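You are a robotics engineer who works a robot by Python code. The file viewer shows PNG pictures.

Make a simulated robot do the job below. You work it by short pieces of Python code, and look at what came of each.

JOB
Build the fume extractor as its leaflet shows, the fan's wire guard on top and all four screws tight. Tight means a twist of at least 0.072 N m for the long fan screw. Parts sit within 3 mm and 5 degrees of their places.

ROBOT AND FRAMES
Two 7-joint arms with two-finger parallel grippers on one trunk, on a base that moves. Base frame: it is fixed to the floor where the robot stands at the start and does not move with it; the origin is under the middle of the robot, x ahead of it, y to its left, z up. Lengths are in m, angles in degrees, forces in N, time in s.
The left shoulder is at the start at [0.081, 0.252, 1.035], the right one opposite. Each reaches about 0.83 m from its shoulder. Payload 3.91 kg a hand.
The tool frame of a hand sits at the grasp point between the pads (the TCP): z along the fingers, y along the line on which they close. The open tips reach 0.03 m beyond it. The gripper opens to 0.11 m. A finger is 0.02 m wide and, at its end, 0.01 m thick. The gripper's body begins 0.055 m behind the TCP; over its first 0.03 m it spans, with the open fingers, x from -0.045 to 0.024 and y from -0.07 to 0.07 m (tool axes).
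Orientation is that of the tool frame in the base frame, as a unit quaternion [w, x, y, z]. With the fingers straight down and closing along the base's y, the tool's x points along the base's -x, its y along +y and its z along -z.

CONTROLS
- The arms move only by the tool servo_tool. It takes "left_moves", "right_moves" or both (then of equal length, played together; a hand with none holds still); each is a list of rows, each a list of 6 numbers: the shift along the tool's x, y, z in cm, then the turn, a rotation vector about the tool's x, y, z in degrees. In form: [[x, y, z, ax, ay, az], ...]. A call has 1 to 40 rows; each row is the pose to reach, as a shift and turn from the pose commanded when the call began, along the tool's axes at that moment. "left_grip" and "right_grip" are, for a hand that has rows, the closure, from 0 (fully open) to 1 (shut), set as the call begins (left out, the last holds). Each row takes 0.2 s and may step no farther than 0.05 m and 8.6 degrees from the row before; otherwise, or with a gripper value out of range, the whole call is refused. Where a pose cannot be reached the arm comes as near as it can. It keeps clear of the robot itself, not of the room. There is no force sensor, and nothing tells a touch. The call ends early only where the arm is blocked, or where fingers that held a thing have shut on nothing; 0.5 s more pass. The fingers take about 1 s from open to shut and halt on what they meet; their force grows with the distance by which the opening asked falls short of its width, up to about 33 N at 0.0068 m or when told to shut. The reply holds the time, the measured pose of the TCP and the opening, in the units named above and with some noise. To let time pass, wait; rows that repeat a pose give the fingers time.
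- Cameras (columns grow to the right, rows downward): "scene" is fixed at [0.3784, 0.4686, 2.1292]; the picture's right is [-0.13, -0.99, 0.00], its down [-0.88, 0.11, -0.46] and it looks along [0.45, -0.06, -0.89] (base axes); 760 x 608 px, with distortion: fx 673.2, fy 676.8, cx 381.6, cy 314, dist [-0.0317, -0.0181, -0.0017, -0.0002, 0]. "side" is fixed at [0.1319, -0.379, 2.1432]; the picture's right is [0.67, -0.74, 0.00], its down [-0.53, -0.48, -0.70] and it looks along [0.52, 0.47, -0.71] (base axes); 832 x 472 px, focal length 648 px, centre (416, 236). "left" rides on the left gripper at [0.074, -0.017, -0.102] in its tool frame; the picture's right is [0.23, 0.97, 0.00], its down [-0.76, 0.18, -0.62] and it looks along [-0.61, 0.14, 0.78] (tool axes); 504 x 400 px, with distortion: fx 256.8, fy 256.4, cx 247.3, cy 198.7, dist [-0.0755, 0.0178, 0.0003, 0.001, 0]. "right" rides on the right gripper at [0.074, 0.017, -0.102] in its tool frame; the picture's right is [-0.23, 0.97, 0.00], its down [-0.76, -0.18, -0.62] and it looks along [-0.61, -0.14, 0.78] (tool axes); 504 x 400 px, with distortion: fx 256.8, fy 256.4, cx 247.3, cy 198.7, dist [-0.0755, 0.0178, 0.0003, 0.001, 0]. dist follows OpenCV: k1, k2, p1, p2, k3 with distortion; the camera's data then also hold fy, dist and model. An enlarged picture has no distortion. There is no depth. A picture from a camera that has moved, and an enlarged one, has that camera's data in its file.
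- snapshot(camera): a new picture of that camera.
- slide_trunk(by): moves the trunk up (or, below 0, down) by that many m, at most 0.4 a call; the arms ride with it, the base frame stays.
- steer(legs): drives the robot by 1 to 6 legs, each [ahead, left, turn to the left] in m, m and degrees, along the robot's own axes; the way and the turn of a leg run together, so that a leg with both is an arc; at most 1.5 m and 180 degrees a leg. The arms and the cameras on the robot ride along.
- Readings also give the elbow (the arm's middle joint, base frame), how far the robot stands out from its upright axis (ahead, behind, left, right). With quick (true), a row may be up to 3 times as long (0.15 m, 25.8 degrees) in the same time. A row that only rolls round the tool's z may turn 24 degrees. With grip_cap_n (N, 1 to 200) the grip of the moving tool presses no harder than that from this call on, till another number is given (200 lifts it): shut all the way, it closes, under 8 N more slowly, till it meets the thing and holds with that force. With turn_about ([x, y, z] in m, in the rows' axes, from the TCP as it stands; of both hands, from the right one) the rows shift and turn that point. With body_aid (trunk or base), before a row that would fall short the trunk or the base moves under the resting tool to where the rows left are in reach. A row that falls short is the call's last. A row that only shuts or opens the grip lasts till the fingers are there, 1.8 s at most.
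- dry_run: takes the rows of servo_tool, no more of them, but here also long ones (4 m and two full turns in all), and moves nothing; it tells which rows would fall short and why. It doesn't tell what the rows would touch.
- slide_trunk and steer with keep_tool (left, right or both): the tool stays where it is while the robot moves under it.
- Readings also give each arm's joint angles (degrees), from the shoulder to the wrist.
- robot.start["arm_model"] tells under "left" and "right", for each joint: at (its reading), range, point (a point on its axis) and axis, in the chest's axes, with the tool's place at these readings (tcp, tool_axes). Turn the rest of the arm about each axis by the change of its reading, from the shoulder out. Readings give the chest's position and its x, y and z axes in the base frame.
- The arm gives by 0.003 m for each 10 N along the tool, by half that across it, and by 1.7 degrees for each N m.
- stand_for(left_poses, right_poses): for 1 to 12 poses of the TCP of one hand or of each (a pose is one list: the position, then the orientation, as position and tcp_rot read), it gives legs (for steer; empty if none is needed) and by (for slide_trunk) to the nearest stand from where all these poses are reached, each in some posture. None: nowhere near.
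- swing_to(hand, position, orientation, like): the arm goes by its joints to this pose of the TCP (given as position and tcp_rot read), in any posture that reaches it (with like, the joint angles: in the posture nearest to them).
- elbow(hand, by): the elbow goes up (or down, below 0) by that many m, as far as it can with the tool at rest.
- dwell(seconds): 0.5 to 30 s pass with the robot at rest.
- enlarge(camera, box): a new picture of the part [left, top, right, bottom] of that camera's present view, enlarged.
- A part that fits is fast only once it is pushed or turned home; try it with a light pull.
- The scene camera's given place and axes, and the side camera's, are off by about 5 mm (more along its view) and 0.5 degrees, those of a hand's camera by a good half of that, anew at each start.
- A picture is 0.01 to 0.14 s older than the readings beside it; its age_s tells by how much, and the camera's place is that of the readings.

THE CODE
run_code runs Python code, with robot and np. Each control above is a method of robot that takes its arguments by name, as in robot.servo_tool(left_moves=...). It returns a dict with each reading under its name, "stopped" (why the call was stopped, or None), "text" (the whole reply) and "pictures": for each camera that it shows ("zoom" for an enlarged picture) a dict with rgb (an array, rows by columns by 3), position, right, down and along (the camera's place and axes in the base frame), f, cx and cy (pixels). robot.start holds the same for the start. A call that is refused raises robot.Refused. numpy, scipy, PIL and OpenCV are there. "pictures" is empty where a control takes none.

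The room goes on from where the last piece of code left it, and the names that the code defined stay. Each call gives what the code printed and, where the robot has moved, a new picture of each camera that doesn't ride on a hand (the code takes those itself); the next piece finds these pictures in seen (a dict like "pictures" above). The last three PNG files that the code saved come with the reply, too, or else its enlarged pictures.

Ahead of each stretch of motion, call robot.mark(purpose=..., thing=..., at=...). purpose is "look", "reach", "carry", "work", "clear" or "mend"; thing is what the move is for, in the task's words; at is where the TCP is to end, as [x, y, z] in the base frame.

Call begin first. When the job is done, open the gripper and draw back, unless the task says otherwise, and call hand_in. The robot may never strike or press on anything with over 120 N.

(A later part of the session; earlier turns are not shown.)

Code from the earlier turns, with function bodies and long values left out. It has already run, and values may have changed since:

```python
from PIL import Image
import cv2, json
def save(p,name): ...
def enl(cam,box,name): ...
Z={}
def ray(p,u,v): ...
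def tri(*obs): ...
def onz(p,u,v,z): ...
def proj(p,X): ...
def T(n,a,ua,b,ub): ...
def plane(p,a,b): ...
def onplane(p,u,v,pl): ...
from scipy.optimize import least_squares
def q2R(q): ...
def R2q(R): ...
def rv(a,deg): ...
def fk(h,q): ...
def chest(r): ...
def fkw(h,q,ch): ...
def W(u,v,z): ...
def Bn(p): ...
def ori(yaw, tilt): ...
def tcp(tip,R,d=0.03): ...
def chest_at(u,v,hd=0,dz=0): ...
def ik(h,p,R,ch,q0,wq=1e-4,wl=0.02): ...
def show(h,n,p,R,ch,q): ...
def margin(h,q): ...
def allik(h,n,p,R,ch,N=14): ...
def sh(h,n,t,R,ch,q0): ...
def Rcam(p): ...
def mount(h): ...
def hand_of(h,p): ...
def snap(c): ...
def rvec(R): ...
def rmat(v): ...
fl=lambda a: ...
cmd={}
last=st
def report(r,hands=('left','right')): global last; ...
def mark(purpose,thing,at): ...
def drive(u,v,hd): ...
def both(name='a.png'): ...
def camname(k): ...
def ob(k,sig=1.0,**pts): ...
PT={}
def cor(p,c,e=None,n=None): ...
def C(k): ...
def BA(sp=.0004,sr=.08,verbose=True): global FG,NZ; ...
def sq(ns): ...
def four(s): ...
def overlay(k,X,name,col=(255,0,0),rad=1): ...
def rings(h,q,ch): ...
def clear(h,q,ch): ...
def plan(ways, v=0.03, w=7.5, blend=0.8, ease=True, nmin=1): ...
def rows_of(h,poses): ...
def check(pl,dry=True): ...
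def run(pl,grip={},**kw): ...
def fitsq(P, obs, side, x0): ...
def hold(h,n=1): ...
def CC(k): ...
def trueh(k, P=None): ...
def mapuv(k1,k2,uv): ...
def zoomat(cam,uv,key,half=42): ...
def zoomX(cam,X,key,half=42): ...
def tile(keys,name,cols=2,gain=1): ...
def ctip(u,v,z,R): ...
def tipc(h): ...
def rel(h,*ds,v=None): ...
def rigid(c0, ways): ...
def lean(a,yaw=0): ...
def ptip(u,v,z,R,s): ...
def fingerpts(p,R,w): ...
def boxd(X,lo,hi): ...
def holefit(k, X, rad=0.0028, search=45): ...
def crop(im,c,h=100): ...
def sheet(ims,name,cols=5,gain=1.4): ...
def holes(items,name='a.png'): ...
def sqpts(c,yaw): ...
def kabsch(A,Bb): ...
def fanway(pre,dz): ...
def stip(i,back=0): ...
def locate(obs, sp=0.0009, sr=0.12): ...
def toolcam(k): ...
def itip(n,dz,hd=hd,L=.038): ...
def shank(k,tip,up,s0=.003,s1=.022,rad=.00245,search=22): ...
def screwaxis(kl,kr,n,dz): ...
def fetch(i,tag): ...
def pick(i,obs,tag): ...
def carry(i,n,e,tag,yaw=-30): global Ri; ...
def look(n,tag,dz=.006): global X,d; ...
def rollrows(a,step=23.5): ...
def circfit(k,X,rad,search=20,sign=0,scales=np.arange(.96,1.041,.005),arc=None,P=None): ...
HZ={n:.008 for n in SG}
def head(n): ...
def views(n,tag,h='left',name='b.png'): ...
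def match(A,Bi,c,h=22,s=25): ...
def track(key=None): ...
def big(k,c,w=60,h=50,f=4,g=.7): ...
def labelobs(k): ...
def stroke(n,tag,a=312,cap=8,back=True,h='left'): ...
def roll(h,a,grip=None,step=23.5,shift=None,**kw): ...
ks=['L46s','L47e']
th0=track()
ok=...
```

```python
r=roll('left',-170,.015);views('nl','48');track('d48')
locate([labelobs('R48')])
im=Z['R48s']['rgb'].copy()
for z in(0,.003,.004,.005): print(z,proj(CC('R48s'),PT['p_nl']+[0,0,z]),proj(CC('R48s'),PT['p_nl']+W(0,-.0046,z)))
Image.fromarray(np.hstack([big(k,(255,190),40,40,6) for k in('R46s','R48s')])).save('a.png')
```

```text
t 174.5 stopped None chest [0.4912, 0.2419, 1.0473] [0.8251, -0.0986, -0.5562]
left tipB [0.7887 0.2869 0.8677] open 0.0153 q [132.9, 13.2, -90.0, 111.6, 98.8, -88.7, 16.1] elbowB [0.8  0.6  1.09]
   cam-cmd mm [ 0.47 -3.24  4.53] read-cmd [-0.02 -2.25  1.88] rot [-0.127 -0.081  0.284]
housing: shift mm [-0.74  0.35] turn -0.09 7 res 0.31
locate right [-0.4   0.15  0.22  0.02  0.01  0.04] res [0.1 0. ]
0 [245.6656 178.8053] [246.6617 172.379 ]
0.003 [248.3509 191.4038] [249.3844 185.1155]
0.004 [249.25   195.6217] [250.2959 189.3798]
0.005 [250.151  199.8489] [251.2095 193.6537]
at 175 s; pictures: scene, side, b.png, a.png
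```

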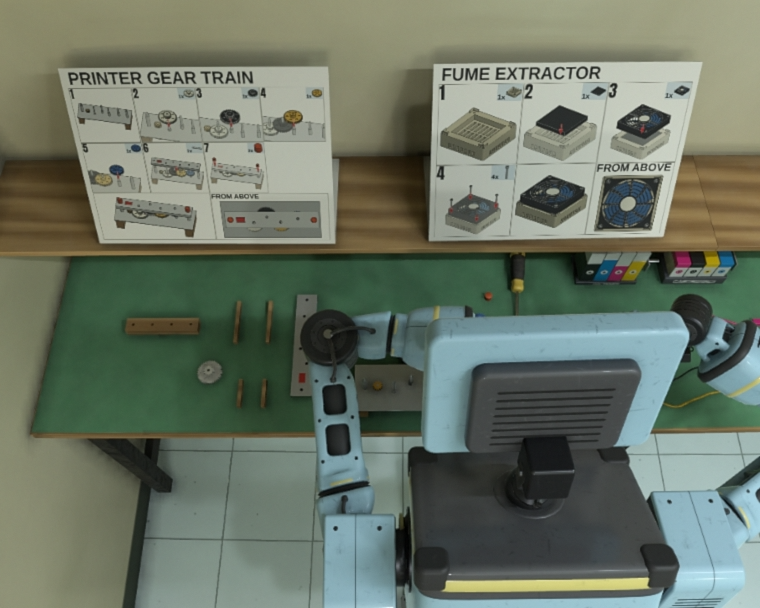

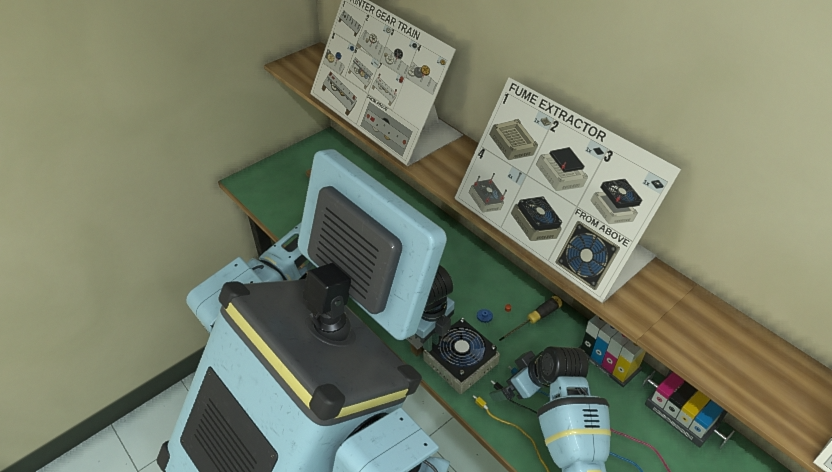

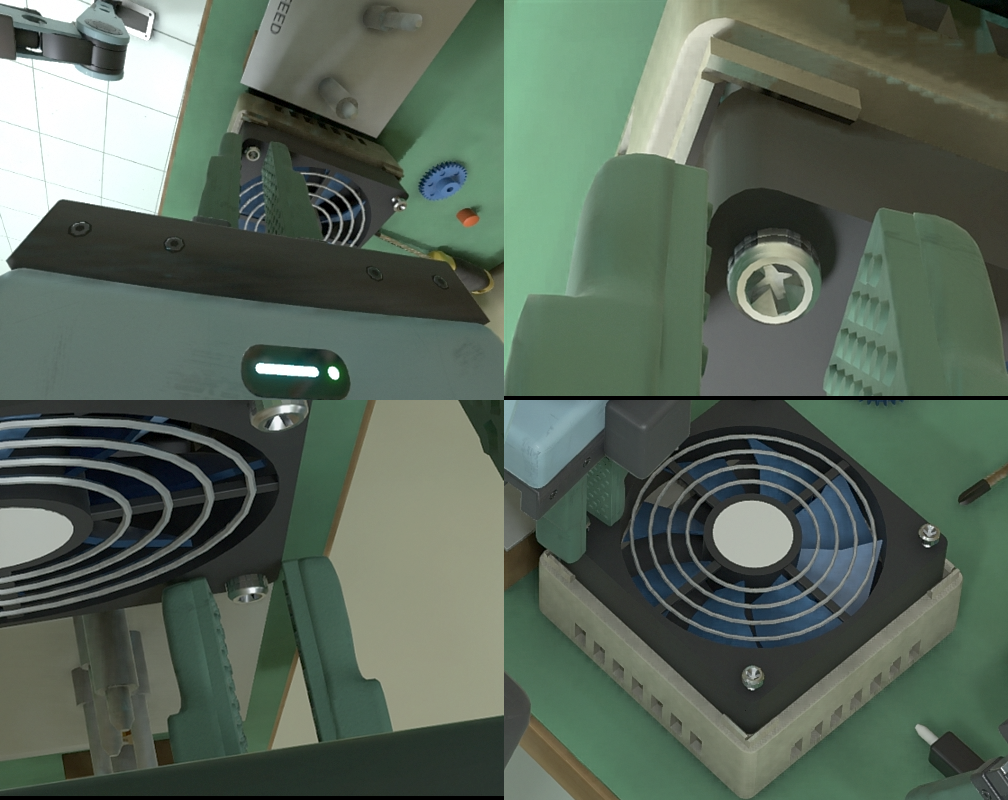

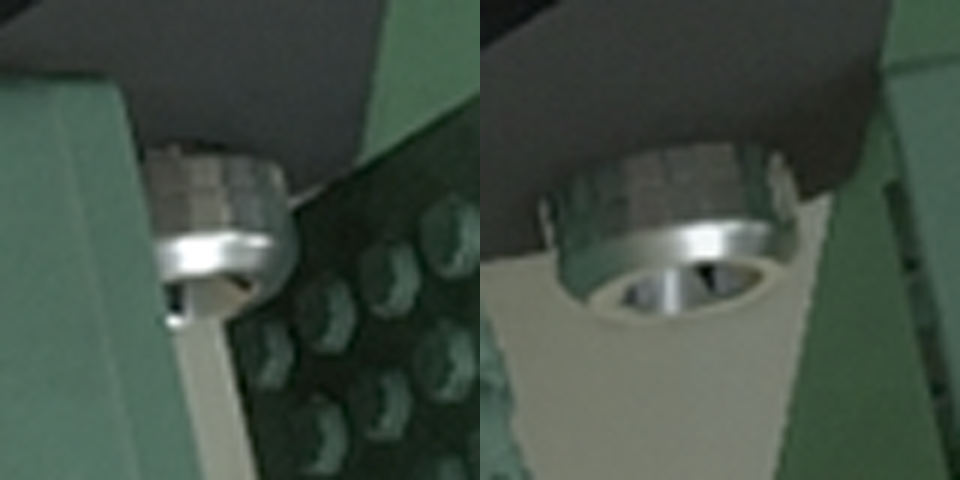

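```python
r=roll('left',-142);zoomat('left',(250,140),'L49s',42)
ok=stroke('nl','50',168,back=False);ks=['L49s','L50e'];th0=track();done=168
for i in range(4):
    if not ok: break
    r=roll('left',24,step=12);done+=24;k='L50_%d'%i;zoomat('left',(250,140),k,42);ks.append(k);ok=abs(track()-th0)<1 and r['stopped'] is None
views('nl','50')
sheet([big(k,(268,300),50,50,3,1) for k in ks],'c.png',3)
```

```text
t 176.5 stopped None chest [0.4908, 0.2428, 1.0448] [0.8242, -0.0985, -0.5577]
left tipB [0.7889 0.2865 0.8656] open 0.0153 q [142.0, 12.5, -98.4, 111.6, 104.8, -79.7, 156.4] elbowB [0.79 0.59 1.13]
   cam-cmd mm [ 0.53 -3.65  2.41] read-cmd [ 0.09 -2.34  1.38] rot [ 0.389 -0.109  0.247]
t 179.3 stopped None chest [0.4909, 0.242, 1.0466] [0.8251, -0.0987, -0.5562]
left tipB [0.7883 0.2865 0.8679] open 0.0078 q [132.1, 13.2, -89.3, 111.6, 98.4, -89.5, -10.0] elbowB [0.8  0.6  1.08]
   cam-cmd mm [ 0.06 -3.64  4.72] read-cmd [-0.15 -1.97  1.28] rot [-0.129  0.004  0.562]
housing: shift mm [-0.99 -0.16] turn 0.39 7 res 0.29
housing: shift mm [-1.   -0.16] turn 0.39 7 res 0.28
t 180.2 stopped None chest [0.491, 0.242, 1.0466] [0.8251, -0.0986, -0.5563]
left tipB [0.7876 0.2883 0.8672] open 0.0078 q [130.4, 13.2, -87.7, 111.6, 97.3, -91.2, -33.6] elbowB [0.8  0.6  1.07]
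   cam-cmd mm [-0.57 -1.94  3.94] read-cmd [ 0.06 -2.04  1.28] rot [-0.048  0.126  0.376]
housing: shift mm [-1.   -0.16] turn 0.39 7 res 0.27
t 181.3 stopped None chest [0.4917, 0.2427, 1.0462] [0.8246, -0.0986, -0.557]
left tipB [0.7895 0.2882 0.8663] open 0.0078 q [129.9, 13.1, -87.0, 111.5, 97.0, -91.9, -57.6] elbowB [0.8  0.59 1.07]
   cam-cmd mm [ 1.34 -2.    3.1 ] read-cmd [ 0.37 -2.11  1.28] rot [-0.081  0.085  0.397]
housing: shift mm [-0.88 -0.11] turn 0.19 7 res 0.32
t 182.1 stopped None chest [0.4916, 0.2427, 1.0466] [0.8248, -0.0986, -0.5567]
left tipB [0.7893 0.2872 0.8672] open 0.0078 q [129.1, 13.1, -86.2, 111.5, 96.7, -92.7, -81.6] elbowB [0.81 0.6  1.07]
   cam-cmd mm [ 1.19 -3.    3.98] read-cmd [ 0.09 -2.34  1.78] rot [-0.001  0.002  0.455]
housing: shift mm [-1.07  0.13] turn 0.10 7 res 0.23
t 182.8 stopped None chest [0.4917, 0.2426, 1.0465] [0.8248, -0.0986, -0.5568]
left tipB [0.7871 0.2873 0.8675] open 0.0078 q [127.8, 13.0, -84.9, 111.8, 95.4, -94.1, -105.3] elbowB [0.81 0.6  1.06]
   cam-cmd mm [-1.25 -2.86  4.29] read-cmd [-0.03 -2.16  1.58] rot [0.061 0.366 0.567]
housing: shift mm [-1.17  0.22] turn 0.15 7 res 0.29
at 183 s; pictures: scene, side, b.png, c.png
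```

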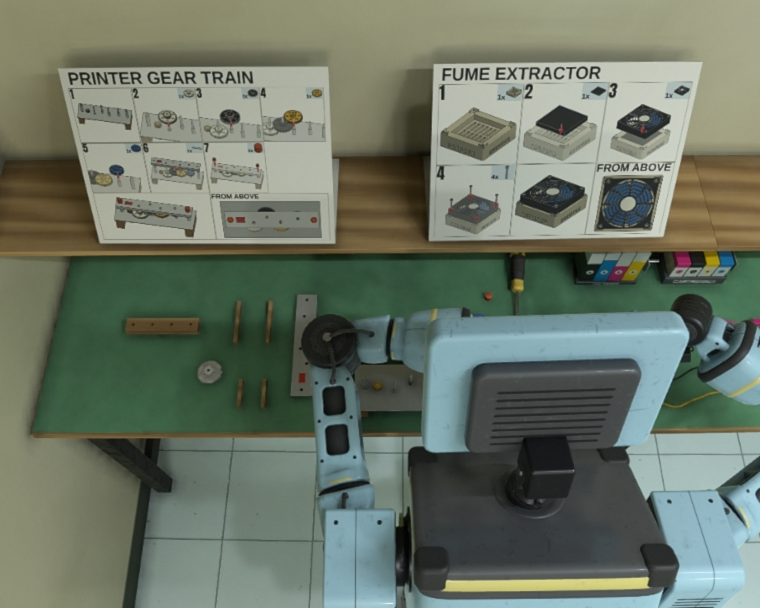

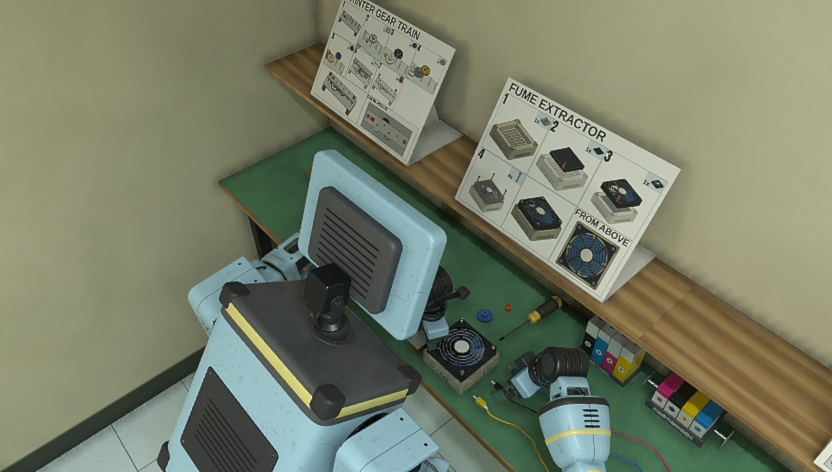

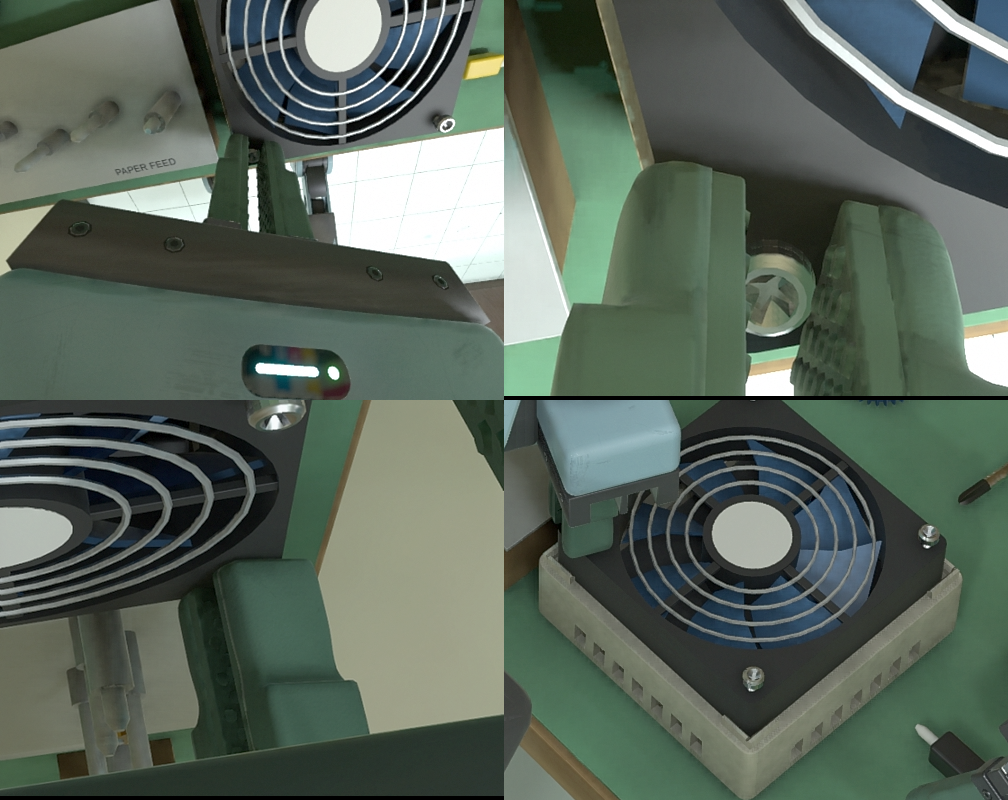

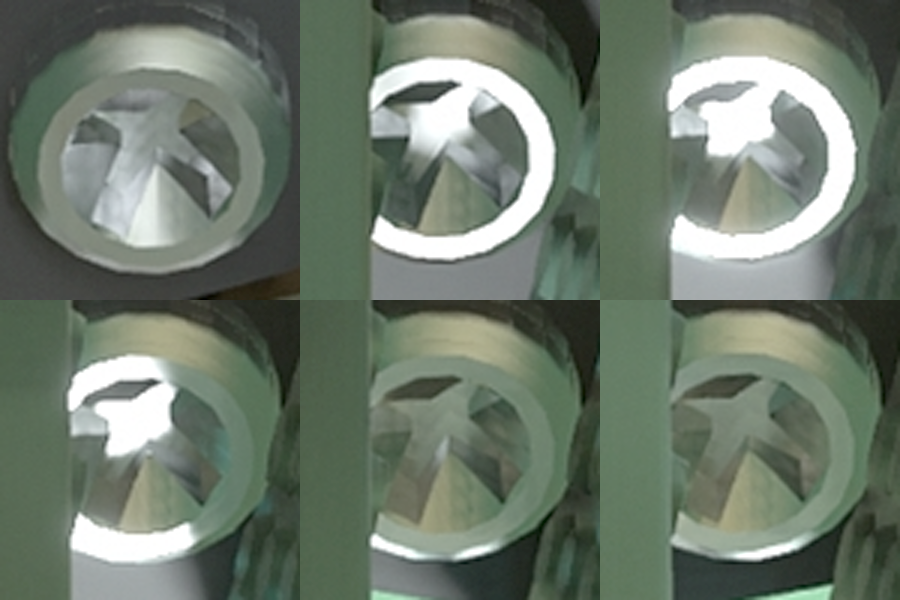

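```python
ks=['L50_3'];th0=track();ok=True
for i in range(2):
    if not ok: break
    r=roll('left',24,step=12);done+=24;k='L51_%d'%i;zoomat('left',(250,140),k,42);ks.append(k);ok=abs(track()-th0)<1 and r['stopped'] is None
views('nl','51')
sheet([big(k,(268,300),50,50,3,1) for k in ks],'c.png',3)
Image.fromarray(np.hstack([big(k,(250,190),40,40,6) for k in('R47s','R51s')])).save('a.png')
```

```text
housing: shift mm [-1.17  0.21] turn 0.15 7 res 0.29
t 183.7 stopped None chest [0.4917, 0.2428, 1.0457] [0.8243, -0.0985, -0.5574]
left tipB [0.7894 0.287  0.8663] open 0.0078 q [127.2, 13.0, -84.2, 111.8, 95.2, -94.7, -129.0] elbowB [0.81 0.6  1.06]
   cam-cmd mm [ 1.08 -3.06  3.04] read-cmd [ 0.06 -2.04  1.38] rot [0.051 0.409 0.274]
housing: shift mm [-1.15  0.42] turn 0.10 7 res 0.23
t 184.4 stopped None chest [0.4931, 0.2415, 1.0426] [0.8228, -0.0983, -0.5598]
left tipB [0.7882 0.2873 0.8672] open 0.0079 q [127.3, 13.0, -83.6, 111.7, 95.4, -95.3, -153.3] elbowB [0.81 0.59 1.05]
   cam-cmd mm [-0.04 -2.69  3.94] read-cmd [ 0.23 -1.82  1.68] rot [0.094 0.32  0.542]
housing: shift mm [-0.95  0.58] turn -0.19 7 res 0.26
at 184 s; pictures: scene, side, b.png, c.png, a.png
```

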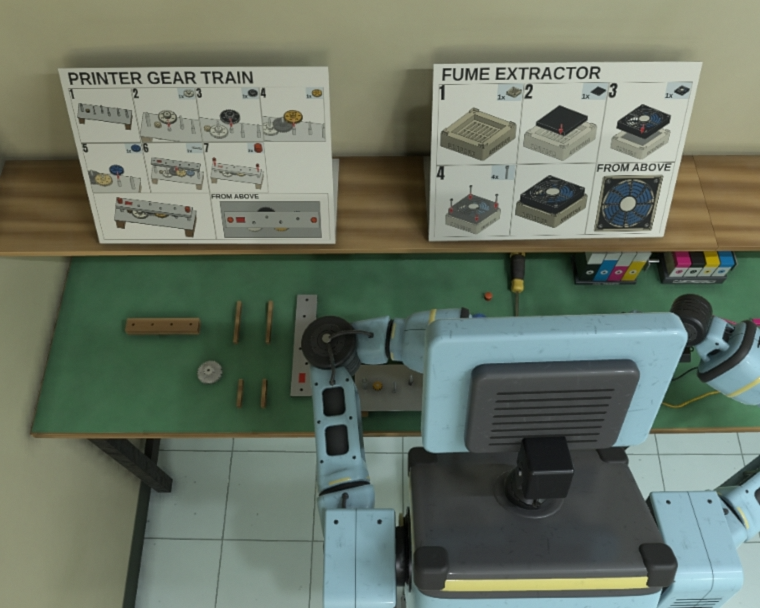

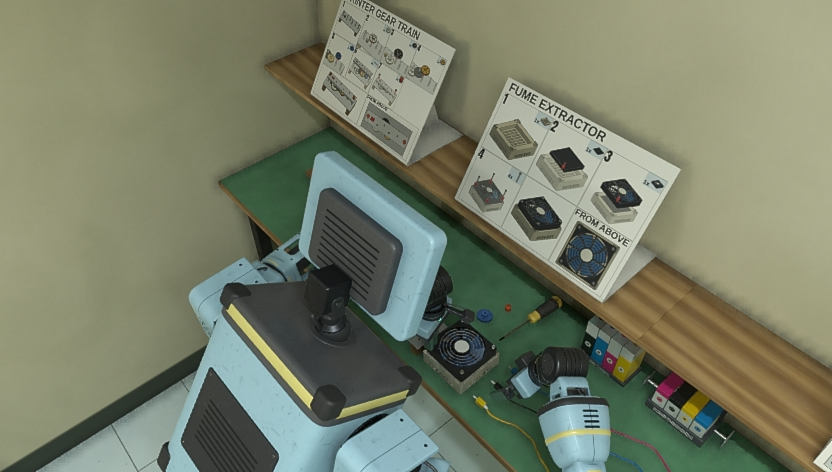

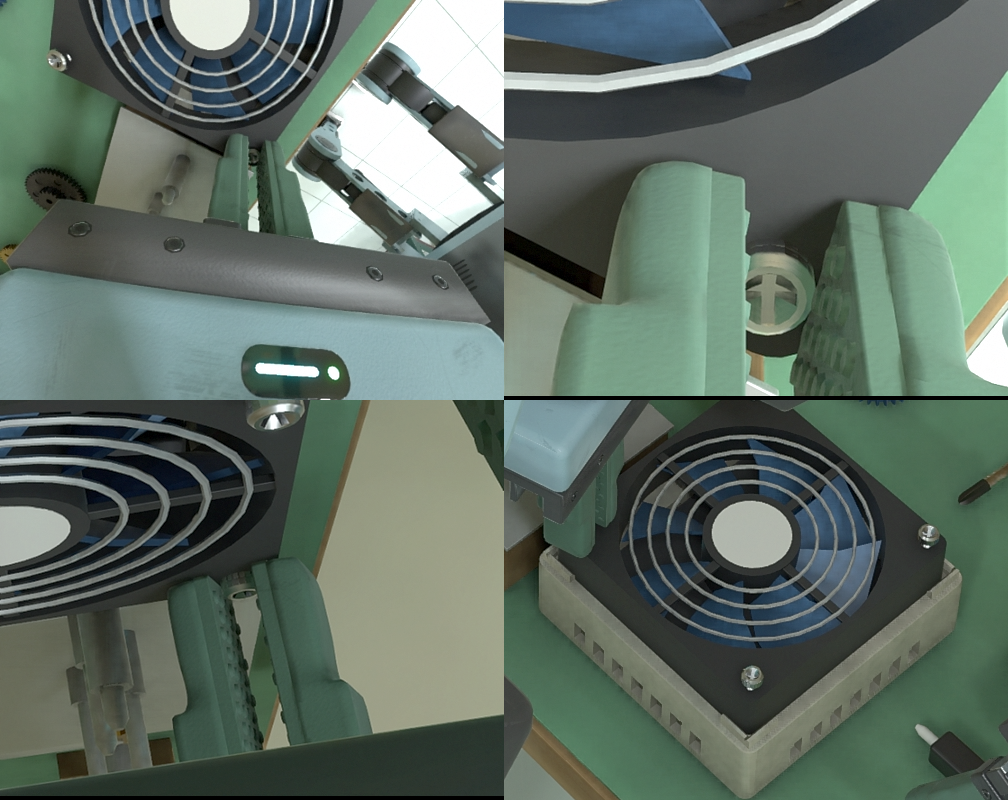

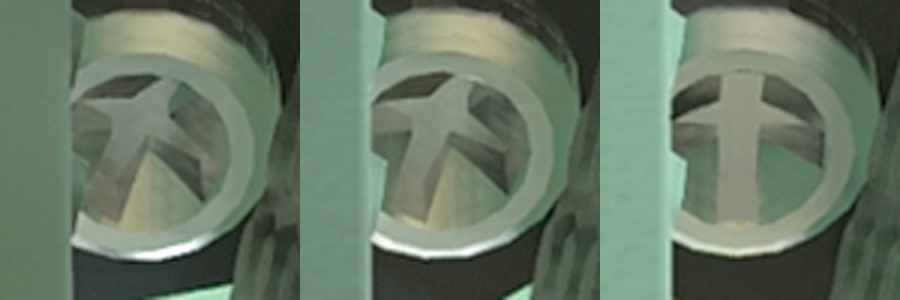

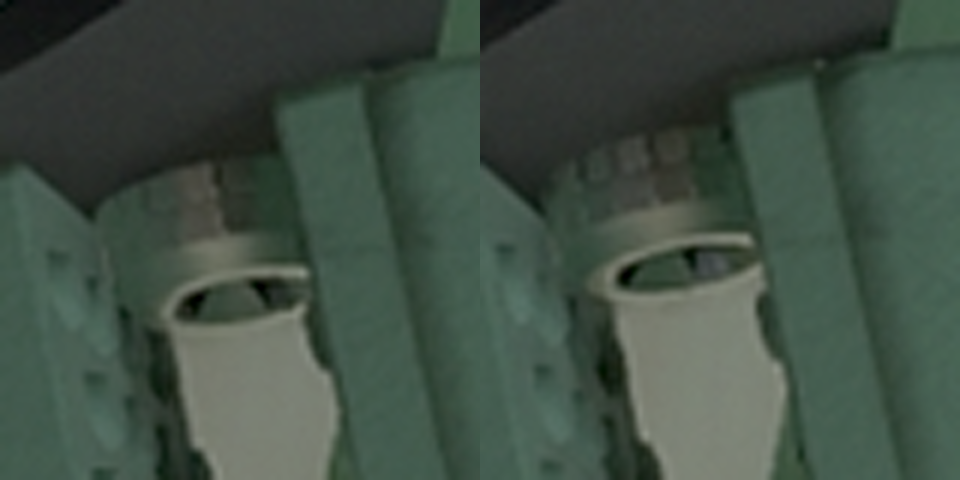

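```python
def shots(h,spots):
    out=[]
    for uv,z in spots: out.append((zoomat(h,uv,'tmp',42),z))
    return out
def handmove(h,A,Bs):
    X=[];U=[];Ps=[]
    for (a,z),(b,_) in zip(A,Bs):
        ga,gb=[cv2.GaussianBlur(x['rgb'].astype(np.float32).mean(2),(0,0),1.2) for x in(a,b)]
        gb=(gb-gb.mean())/gb.std()*ga.std()+ga.mean();ga,gb=[np.clip(x,0,255).astype(np.uint8) for x in(ga,gb)]
        c=cv2.goodFeaturesToTrack(ga,25,.08,18,blockSize=7)
        if c is None: continue
        Pa=cor(a,h);Pb=cor(b,h);x=np.array([onz(Pa,*q,z) for q in c[:,0]]);g=proj(Pb,x).astype(np.float32).reshape(-1,1,2).copy()
        n,s,e=cv2.calcOpticalFlowPyrLK(ga,gb,c,g,winSize=(25,25),maxLevel=2,flags=cv2.OPTFLOW_USE_INITIAL_FLOW)
        m=(s[:,0]==1)&(np.abs(n[:,0]-[252,198])<[238,184]).all(1)&(np.abs(c[:,0]-[252,198])<[238,184]).all(1)
        if m.any(): X.append(x[m]);U.append(n[m,0]);q=dict(a);q.update(f=b['f'],cx=b['cx'],cy=b['cy']);Ps.append(q)
    f=lambda v:np.concatenate([(proj(cor(p,h,None,v),x)-u).ravel() for p,x,u in zip(Ps,X,U)])
    v0=np.r_[Bs[0][0]['position']-A[0][0]['position'],rvec(Rcam(Bs[0][0])@Rcam(A[0][0]).T)]
    s=least_squares(f,v0,x_scale=[.001]*3+[.1]*3,loss='cauchy',f_scale=.4)
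    print('hand turned (bench axes, deg)',Bn(s.x[3:]).round(3),'readings',Bn(v0[3:]).round(3),'n',len(s.fun)//2,'med res %.2f'%np.median(np.abs(s.fun)));return s.x
spots=[((50,185),.81),((60,62),.872),((375,135),0.),((440,50),0.),((175,75),.866),((270,55),.866),((115,60),.866)]
A0=shots('left',spots)
def nudge(h,a,n,cap):
    r=robot.servo_tool(**{h+'_moves':[[0]*6]+[[0,0,0,0,0,a*(i+1)/n] for i in range(n)],h+'_grip':1.0},grip_cap_n=cap);cmd[h]=(cmd[h][0],cmd[h][1]@rv([0,0,1],a));report(r,[h]);return r
nudge('left',4,3,18);A1=shots('left',spots);handmove('left',A0,A1);track();zoomat('left',(250,140),'L52s',42)
sheet([big(k,(268,300),50,50,5,1) for k in('L51s','L52s')],'c.png',2)
```

```text
t 185.5 stopped None chest [0.4931, 0.2415, 1.0426] [0.8228, -0.0984, -0.5598]
left tipB [0.7885 0.2886 0.8666] open 0.0078 q [127.1, 13.0, -83.4, 111.8, 95.3, -95.5, -156.9] elbowB [0.81 0.6  1.05]
   cam-cmd mm [ 0.22 -1.44  3.38] read-cmd [-0.15 -1.16  2.58] rot [0.13  0.28  0.276]
hand turned (bench axes, deg) [-0.02   0.002 -3.567] readings [ 0.047 -0.023 -3.734] n 98 med res 0.98
housing: shift mm [-1.03  0.6 ] turn -0.22 7 res 0.29
at 186 s; pictures: scene, side, c.png
```

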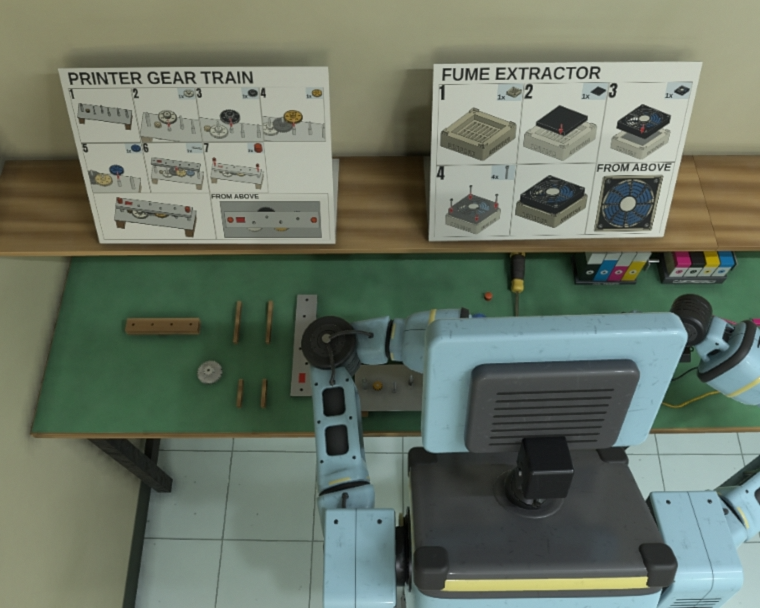

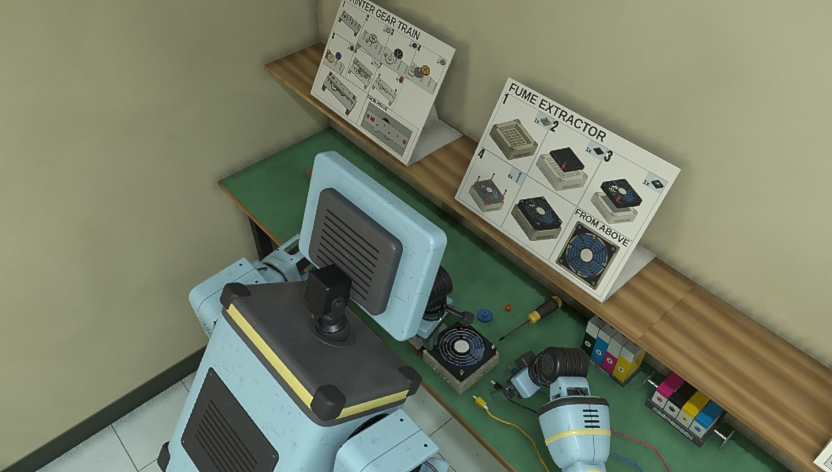

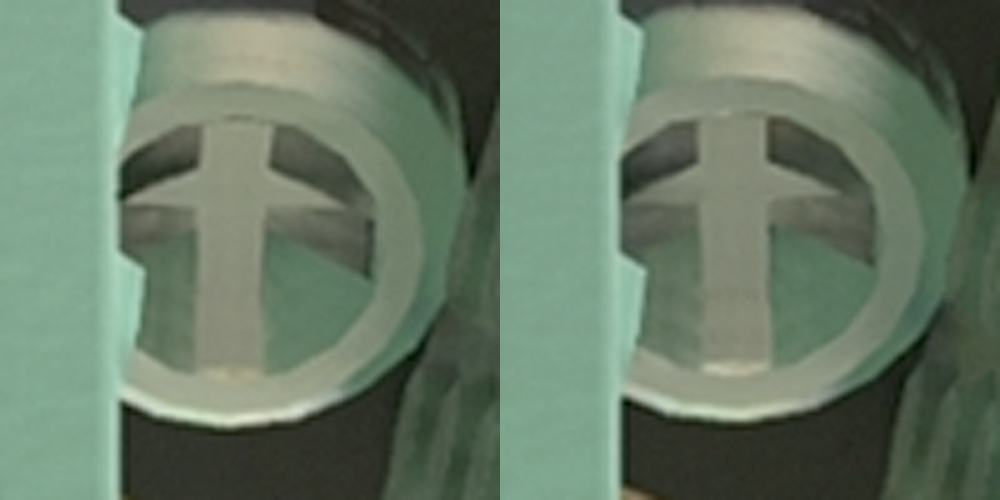

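```python
nudge('left',8,6,200);A2=shots('left',spots);handmove('left',A1,A2);track();zoomat('left',(250,140),'L53s',42)
sheet([big(k,(268,300),50,50,5,1) for k in('L52s','L53s')],'c.png',2)
```

```text
t 187.2 stopped None chest [0.493, 0.2419, 1.0427] [0.8229, -0.0984, -0.5597]
left tipB [0.7885 0.2887 0.867 ] open 0.0075 q [126.7, 12.8, -83.0, 111.7, 95.1, -96.0, -164.8] elbowB [0.81 0.59 1.05]
   cam-cmd mm [ 0.31 -1.4   3.75] read-cmd [-0.43 -1.3   2.98] rot [0.138 0.153 0.239]
hand turned (bench axes, deg) [ 0.04   0.084 -8.113] readings [ 0.127  0.013 -7.963] n 64 med res 6.97
housing: shift mm [-1.2   0.66] turn -0.07 7 res 0.30
at 187 s; pictures: scene, side, c.png
```

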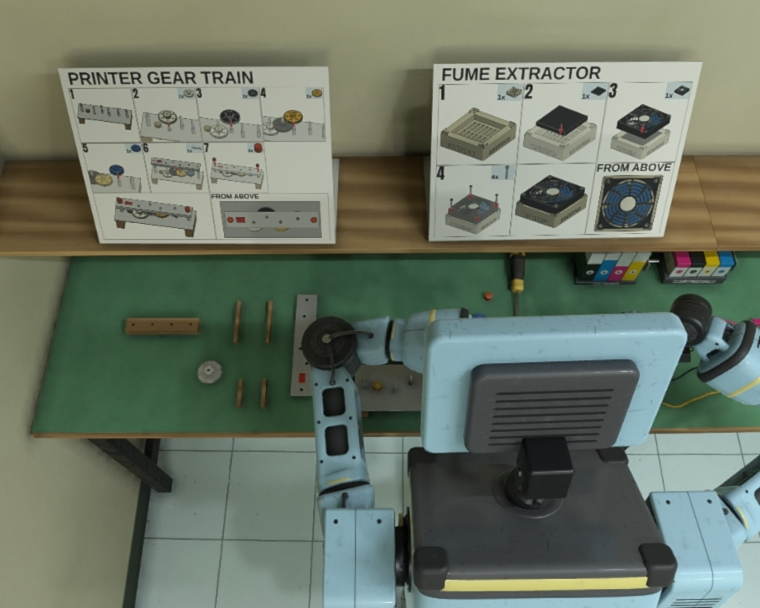

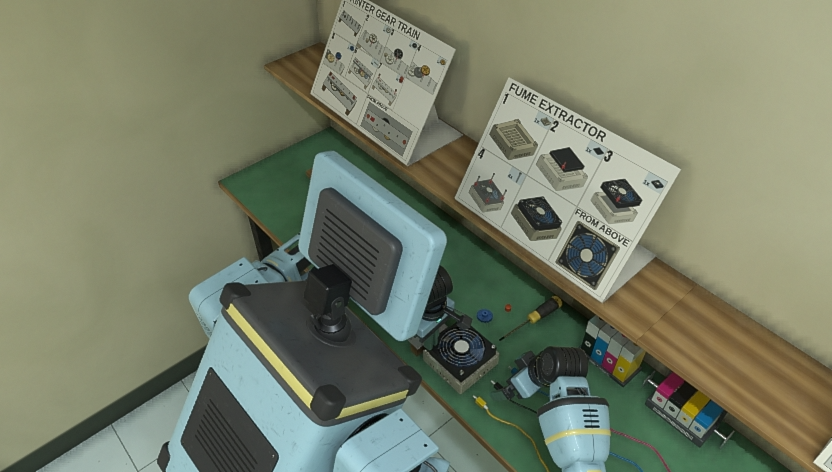

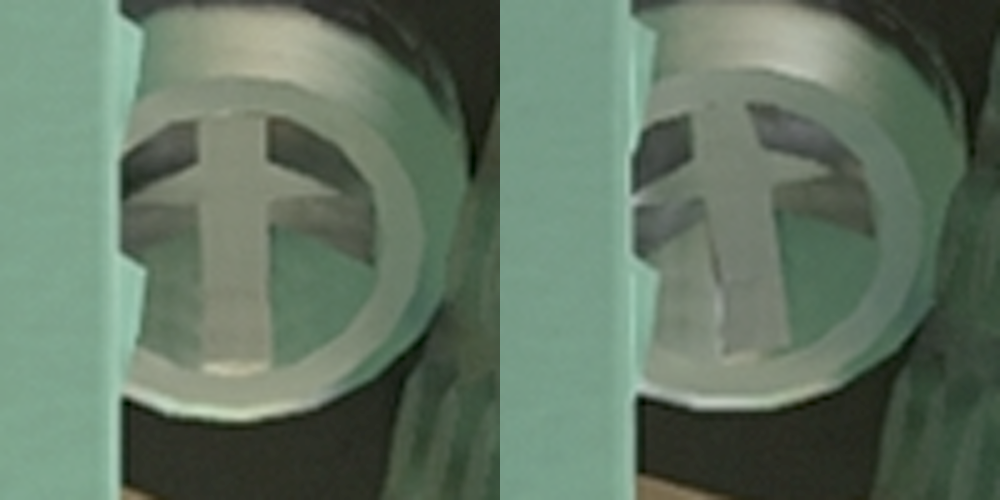

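```python
mark('clear','long fan screw',cmd['left'][0])
r=run(hold('left'),{'left':.015});A3=shots('left',spots);handmove('left',A2,A3);track();zoomat('left',(250,140),'L54s',42)
sheet([big(k,(268,300),50,50,5,1) for k in('L53s','L54s')],'c.png',2)
```

```text
t 188.3 stopped None chest [0.493, 0.2415, 1.0426] [0.8228, -0.0984, -0.5597]
left tipB [0.7884 0.2885 0.8681] open 0.0147 q [126.7, 12.8, -83.0, 111.7, 95.0, -95.9, -164.9] elbowB [0.81 0.59 1.05]
   cam-cmd mm [ 0.18 -1.57  4.91] read-cmd [-0.3  -1.58  2.28] rot [0.115 0.186 0.239]
   clear [0.105 0.594 0.995]
hand turned (bench axes, deg) [ 0.027  0.004 -0.051] readings [-0.036  0.02  -0.   ] n 88 med res 0.13
housing: shift mm [-1.2   0.59] turn -0.09 7 res 0.37
at 188 s; pictures: scene, side, c.png
```

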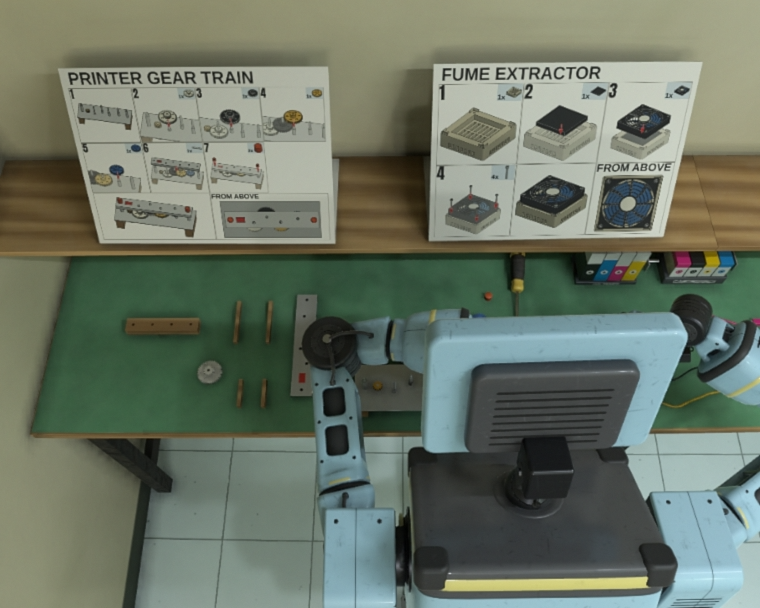

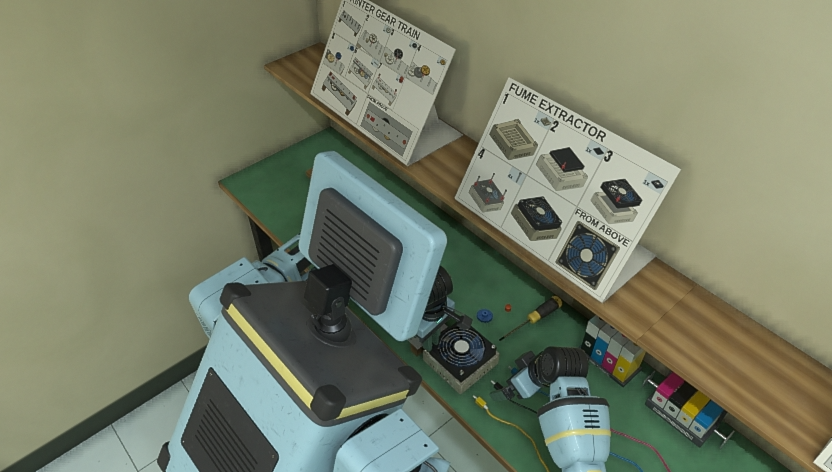

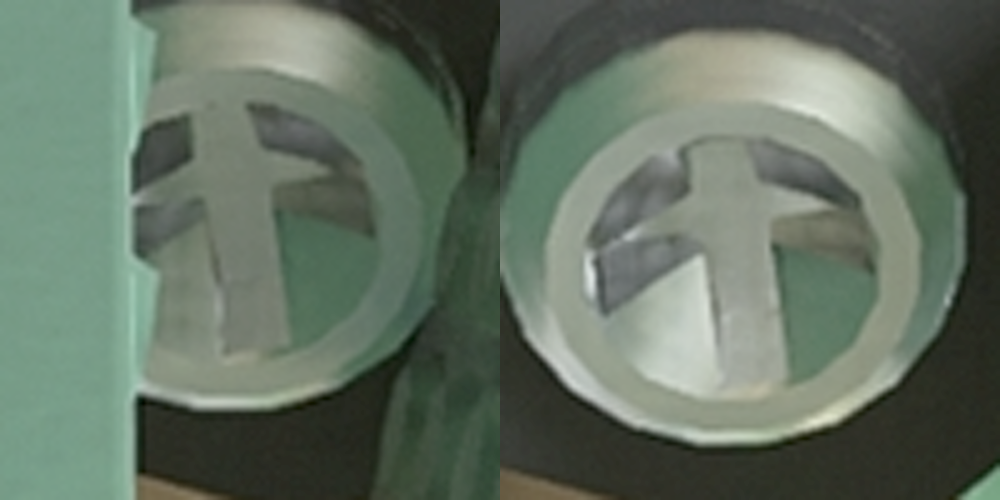

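```python
for a_,b_ in((A0,A1),(A2,A3)):
    v=handmove('left',a_,b_);p,R=hand_of('left',a_[0][0]);t=p+R[:,2]*.03
    print('tip moved mm',Bn(v[:3]+(rmat(v[3:])-np.eye(3))@(t-cor(a_[0][0],'left')['position']))*1e3)
views('nl','54');HZ['nl']=.0041
zoomX('left',head('fl'),'L54fl');tile(['L54s','L54fl','R54s'],'b.png',gain=1.3)
```

```text
hand turned (bench axes, deg) [-0.02   0.002 -3.567] readings [ 0.047 -0.023 -3.734] n 98 med res 0.98
tip moved mm [0.0218 0.1198 0.0734]
hand turned (bench axes, deg) [ 0.027  0.004 -0.051] readings [-0.036  0.02  -0.   ] n 88 med res 0.13
tip moved mm [ 0.0649 -0.3459 -0.7196]
at 188 s; pictures: b.png
```

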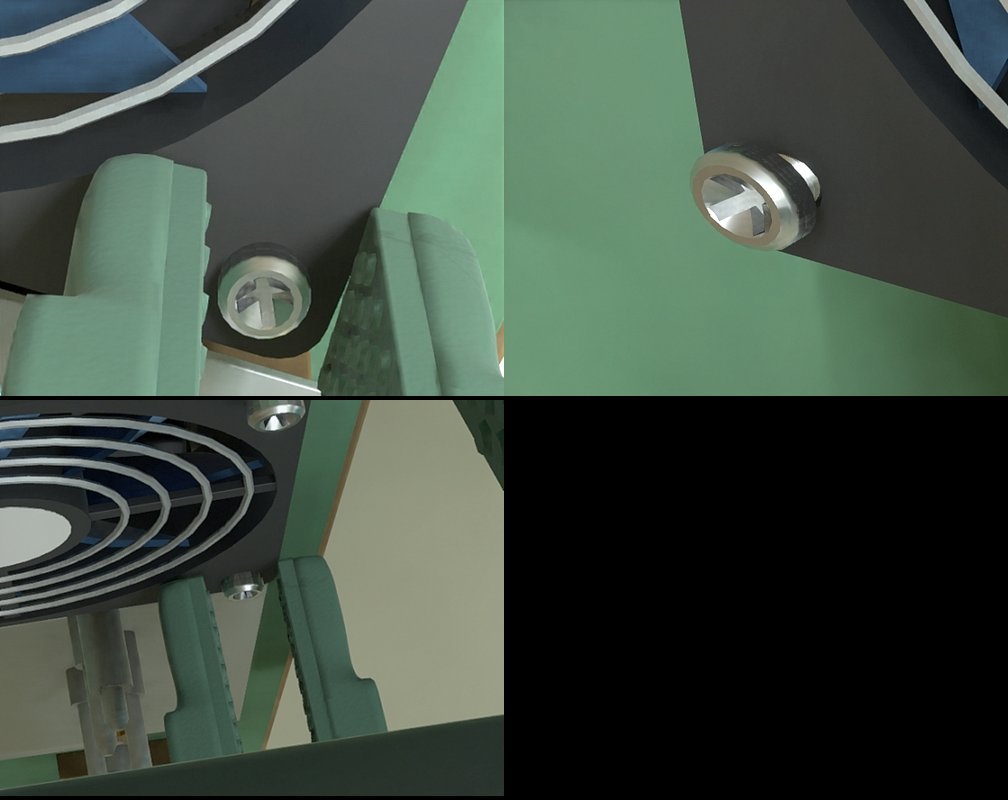

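```python
mark('work','long fan screw',cmd['left'][0])
r=roll('left',-46);zoomat('left',(250,140),'L55s',42);track()
nudge('left',12,1,200);track();zoomat('left',(250,140),'L56s',42)
sheet([big(k,(268,300),50,50,5,1) for k in('L55s','L56s')],'c.png',2)
```

```text
t 189.2 stopped None chest [0.4913, 0.242, 1.0451] [0.8242, -0.0986, -0.5576]
left tipB [0.7877 0.2876 0.8667] open 0.0147 q [128.1, 12.9, -85.0, 111.6, 95.9, -94.1, -118.8] elbowB [0.81 0.59 1.06]
   cam-cmd mm [-0.59 -2.55  3.52] read-cmd [-0.51 -1.51  2.28] rot [ 0.099  0.18  -0.033]
housing: shift mm [-1.2   0.59] turn -0.09 7 res 0.37
t 190.2 stopped None chest [0.4916, 0.2418, 1.0447] [0.8239, -0.0985, -0.5581]
left tipB [0.7882 0.2894 0.8664] open 0.008 q [127.5, 12.9, -84.3, 111.6, 95.5, -94.8, -130.8] elbowB [0.81 0.6  1.06]
   cam-cmd mm [-0.05 -0.73  3.14] read-cmd [-0.4  -1.59  2.18] rot [ 0.073  0.095 -0.008]
housing: shift mm [-1.33  0.41] turn -0.04 7 res 0.35
at 190 s; pictures: scene, side, c.png
```

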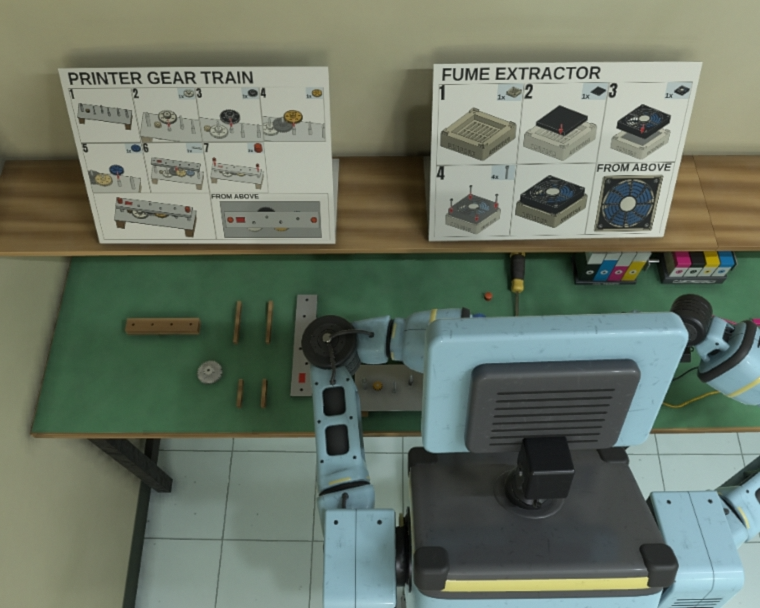

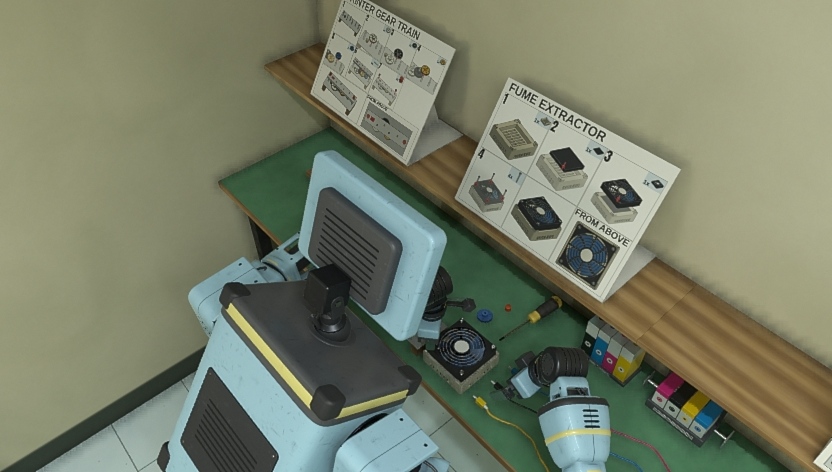

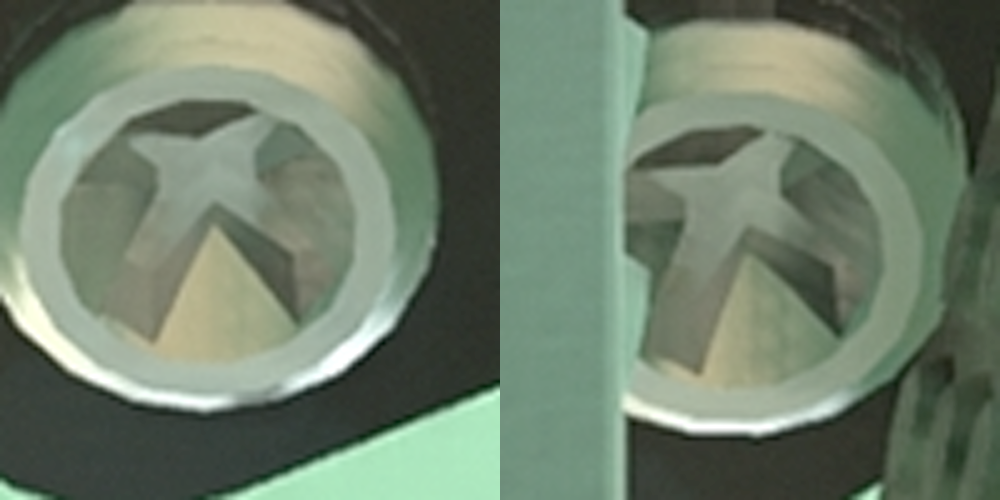

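```python
def j7for(h,tip,R):
    q,e=ik(h,tcp(tip,R),R,chest(last),np.r_[last[h+'_joint angles'][:6],0]);return q[6]
def hop(h,dxyz,a,lift,grip=None,other=None,n=None):
    # lift, shift and roll on the way, come down
    n=n or max(int(np.ceil(abs(a)/22)),7);rows=[[0]*6] if grip is not None else [];Rc=cmd[h][1];d=np.array(dxyz)
    pts=[(np.array([0,0,lift*.8]),0)]
    for i in range(1,n+1):
        s=i/n;e=s*s*(3-2*s);pts.append((np.r_[d[:2]*e,lift],a*s))
    pts+=[(np.r_[d[:2],(lift+d[2])/2],a),(d,a)]
    rows+=[fl(np.r_[Rc.T@p*100,0,0,x]) for p,x in pts];args={h+'_moves':rows}
    if grip is not None: args[h+'_grip']=float(1-grip/.11)
    if other is not None:
        o='right' if h=='left' else 'left';m=len(rows);args[o+'_moves']=[fl(np.r_[cmd[o][1].T@other*100*min(1,(i+1)/6),0,0,0]) for i in range(m)]
    r=robot.servo_tool(**args);cmd[h]=(cmd[h][0]+d,Rc@rv([0,0,1],a))
    if other is not None: cmd[o]=(cmd[o][0]+other,cmd[o][1])
    report(r,[h])
    if r['stopped'] or not r['text'].startswith('clock'): print(r['text'])
    print('   clear',np.round(clear(h,r[h+'_joint angles'],chest(r)),3));return r
def goscrew(n,prev,tag,other=None):
    d=PT['p_'+n]-PT['p_'+prev]+[0,0,.0035];R=ori(-90,0)
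    a=last['left_joint angles'][6]+j7for('left',PT['p_'+n],R)-j7for('left',PT['p_'+prev],R)-160-1.5
    mark('reach','long fan screw',cmd['left'][0]+d)
    r=hop('left',d,a,.017,.019,other);views(n,tag);track('d'+tag)
try: goscrew('fl','nl','57',W(0,-.045,0))
except robot.Refused as e: print('refused',e)
```

```text
refused row 3 steps farther than a row can; nothing moved
at 190 s; pictures: scene, side
```

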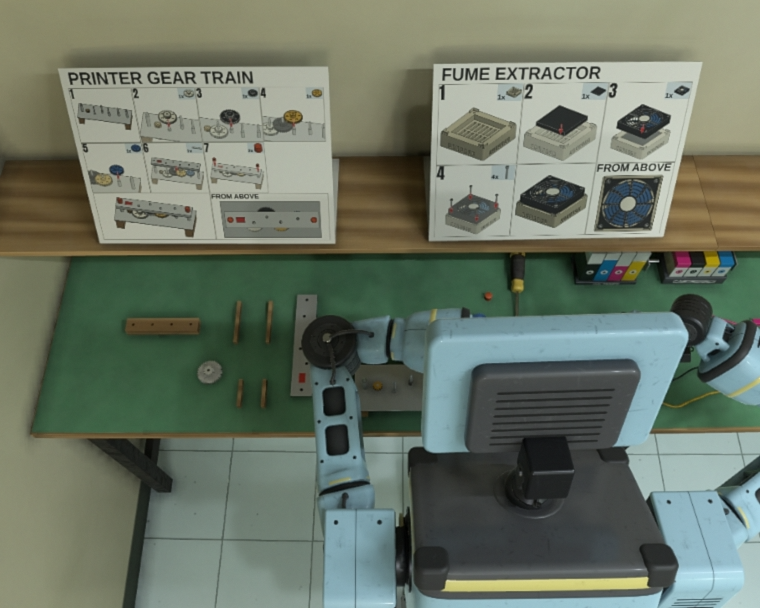

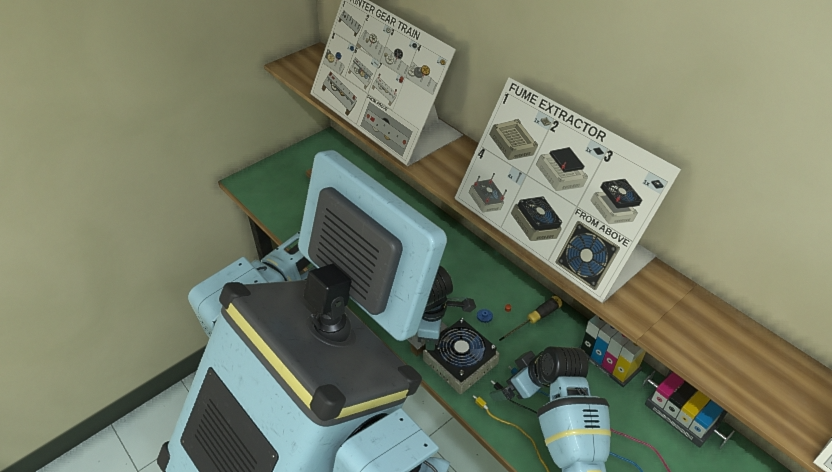

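```python
def hop(h,dxyz,a,lift,grip=None,other=None,n=None):
    n=n or max(int(np.ceil(abs(a)/22)),7);rows=[[0]*6] if grip is not None else [];Rc=cmd[h][1];d=np.array(dxyz)
    pts=[(np.array([0,0,lift*.6]),0),(np.array([0,0,lift]),np.sign(a)*6)]
    for i in range(1,n+1):
        s=i/n;e=s*s*(3-2*s);pts.append((np.r_[d[:2]*e,lift],a*s-np.sign(a)*8*s))
    pts+=[(np.r_[d[:2],lift*.7+d[2]*.3],a),(np.r_[d[:2],lift*.3+d[2]*.7],a),(d,a)]
    rows+=[fl(np.r_[Rc.T@p*100,0,0,x]) for p,x in pts];args={h+'_moves':rows}
    if grip is not None: args[h+'_grip']=float(1-grip/.11)
    if other is not None:
        o='right' if h=='left' else 'left';m=len(rows);args[o+'_moves']=[fl(np.r_[cmd[o][1].T@other*100*min(1,i/6),0,0,0]) for i in range(m)]
    r=robot.servo_tool(**args,quick=True);cmd[h]=(cmd[h][0]+d,Rc@rv([0,0,1],a))
    if other is not None: cmd[o]=(cmd[o][0]+other,cmd[o][1])
    report(r,[h])
    if r['stopped'] or not r['text'].startswith('clock'): print(r['text'])
    print('   clear',np.round(clear(h,r[h+'_joint angles'],chest(r)),3));return r
goscrew('fl','nl','57',W(0,-.045,0))
```

```text
t 194.9 stopped None chest [0.492, 0.2426, 1.0433] [0.8233, -0.0984, -0.5591]
left tipB [0.8947 0.2881 0.8705] open 0.0186 q [143.1, 9.8, -104.0, 90.3, 108.9, -79.7, 157.8] elbowB [0.79 0.58 1.13]
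   cam-cmd mm [ 1.65 -2.97  3.8 ] read-cmd [ 0.59 -4.03  1.77] rot [0.106 0.028 0.374]
   clear [0.033 0.605 1.034]
housing: shift mm [-1.34  0.39] turn -0.09 7 res 0.37
at 195 s; pictures: scene, side, b.png
```

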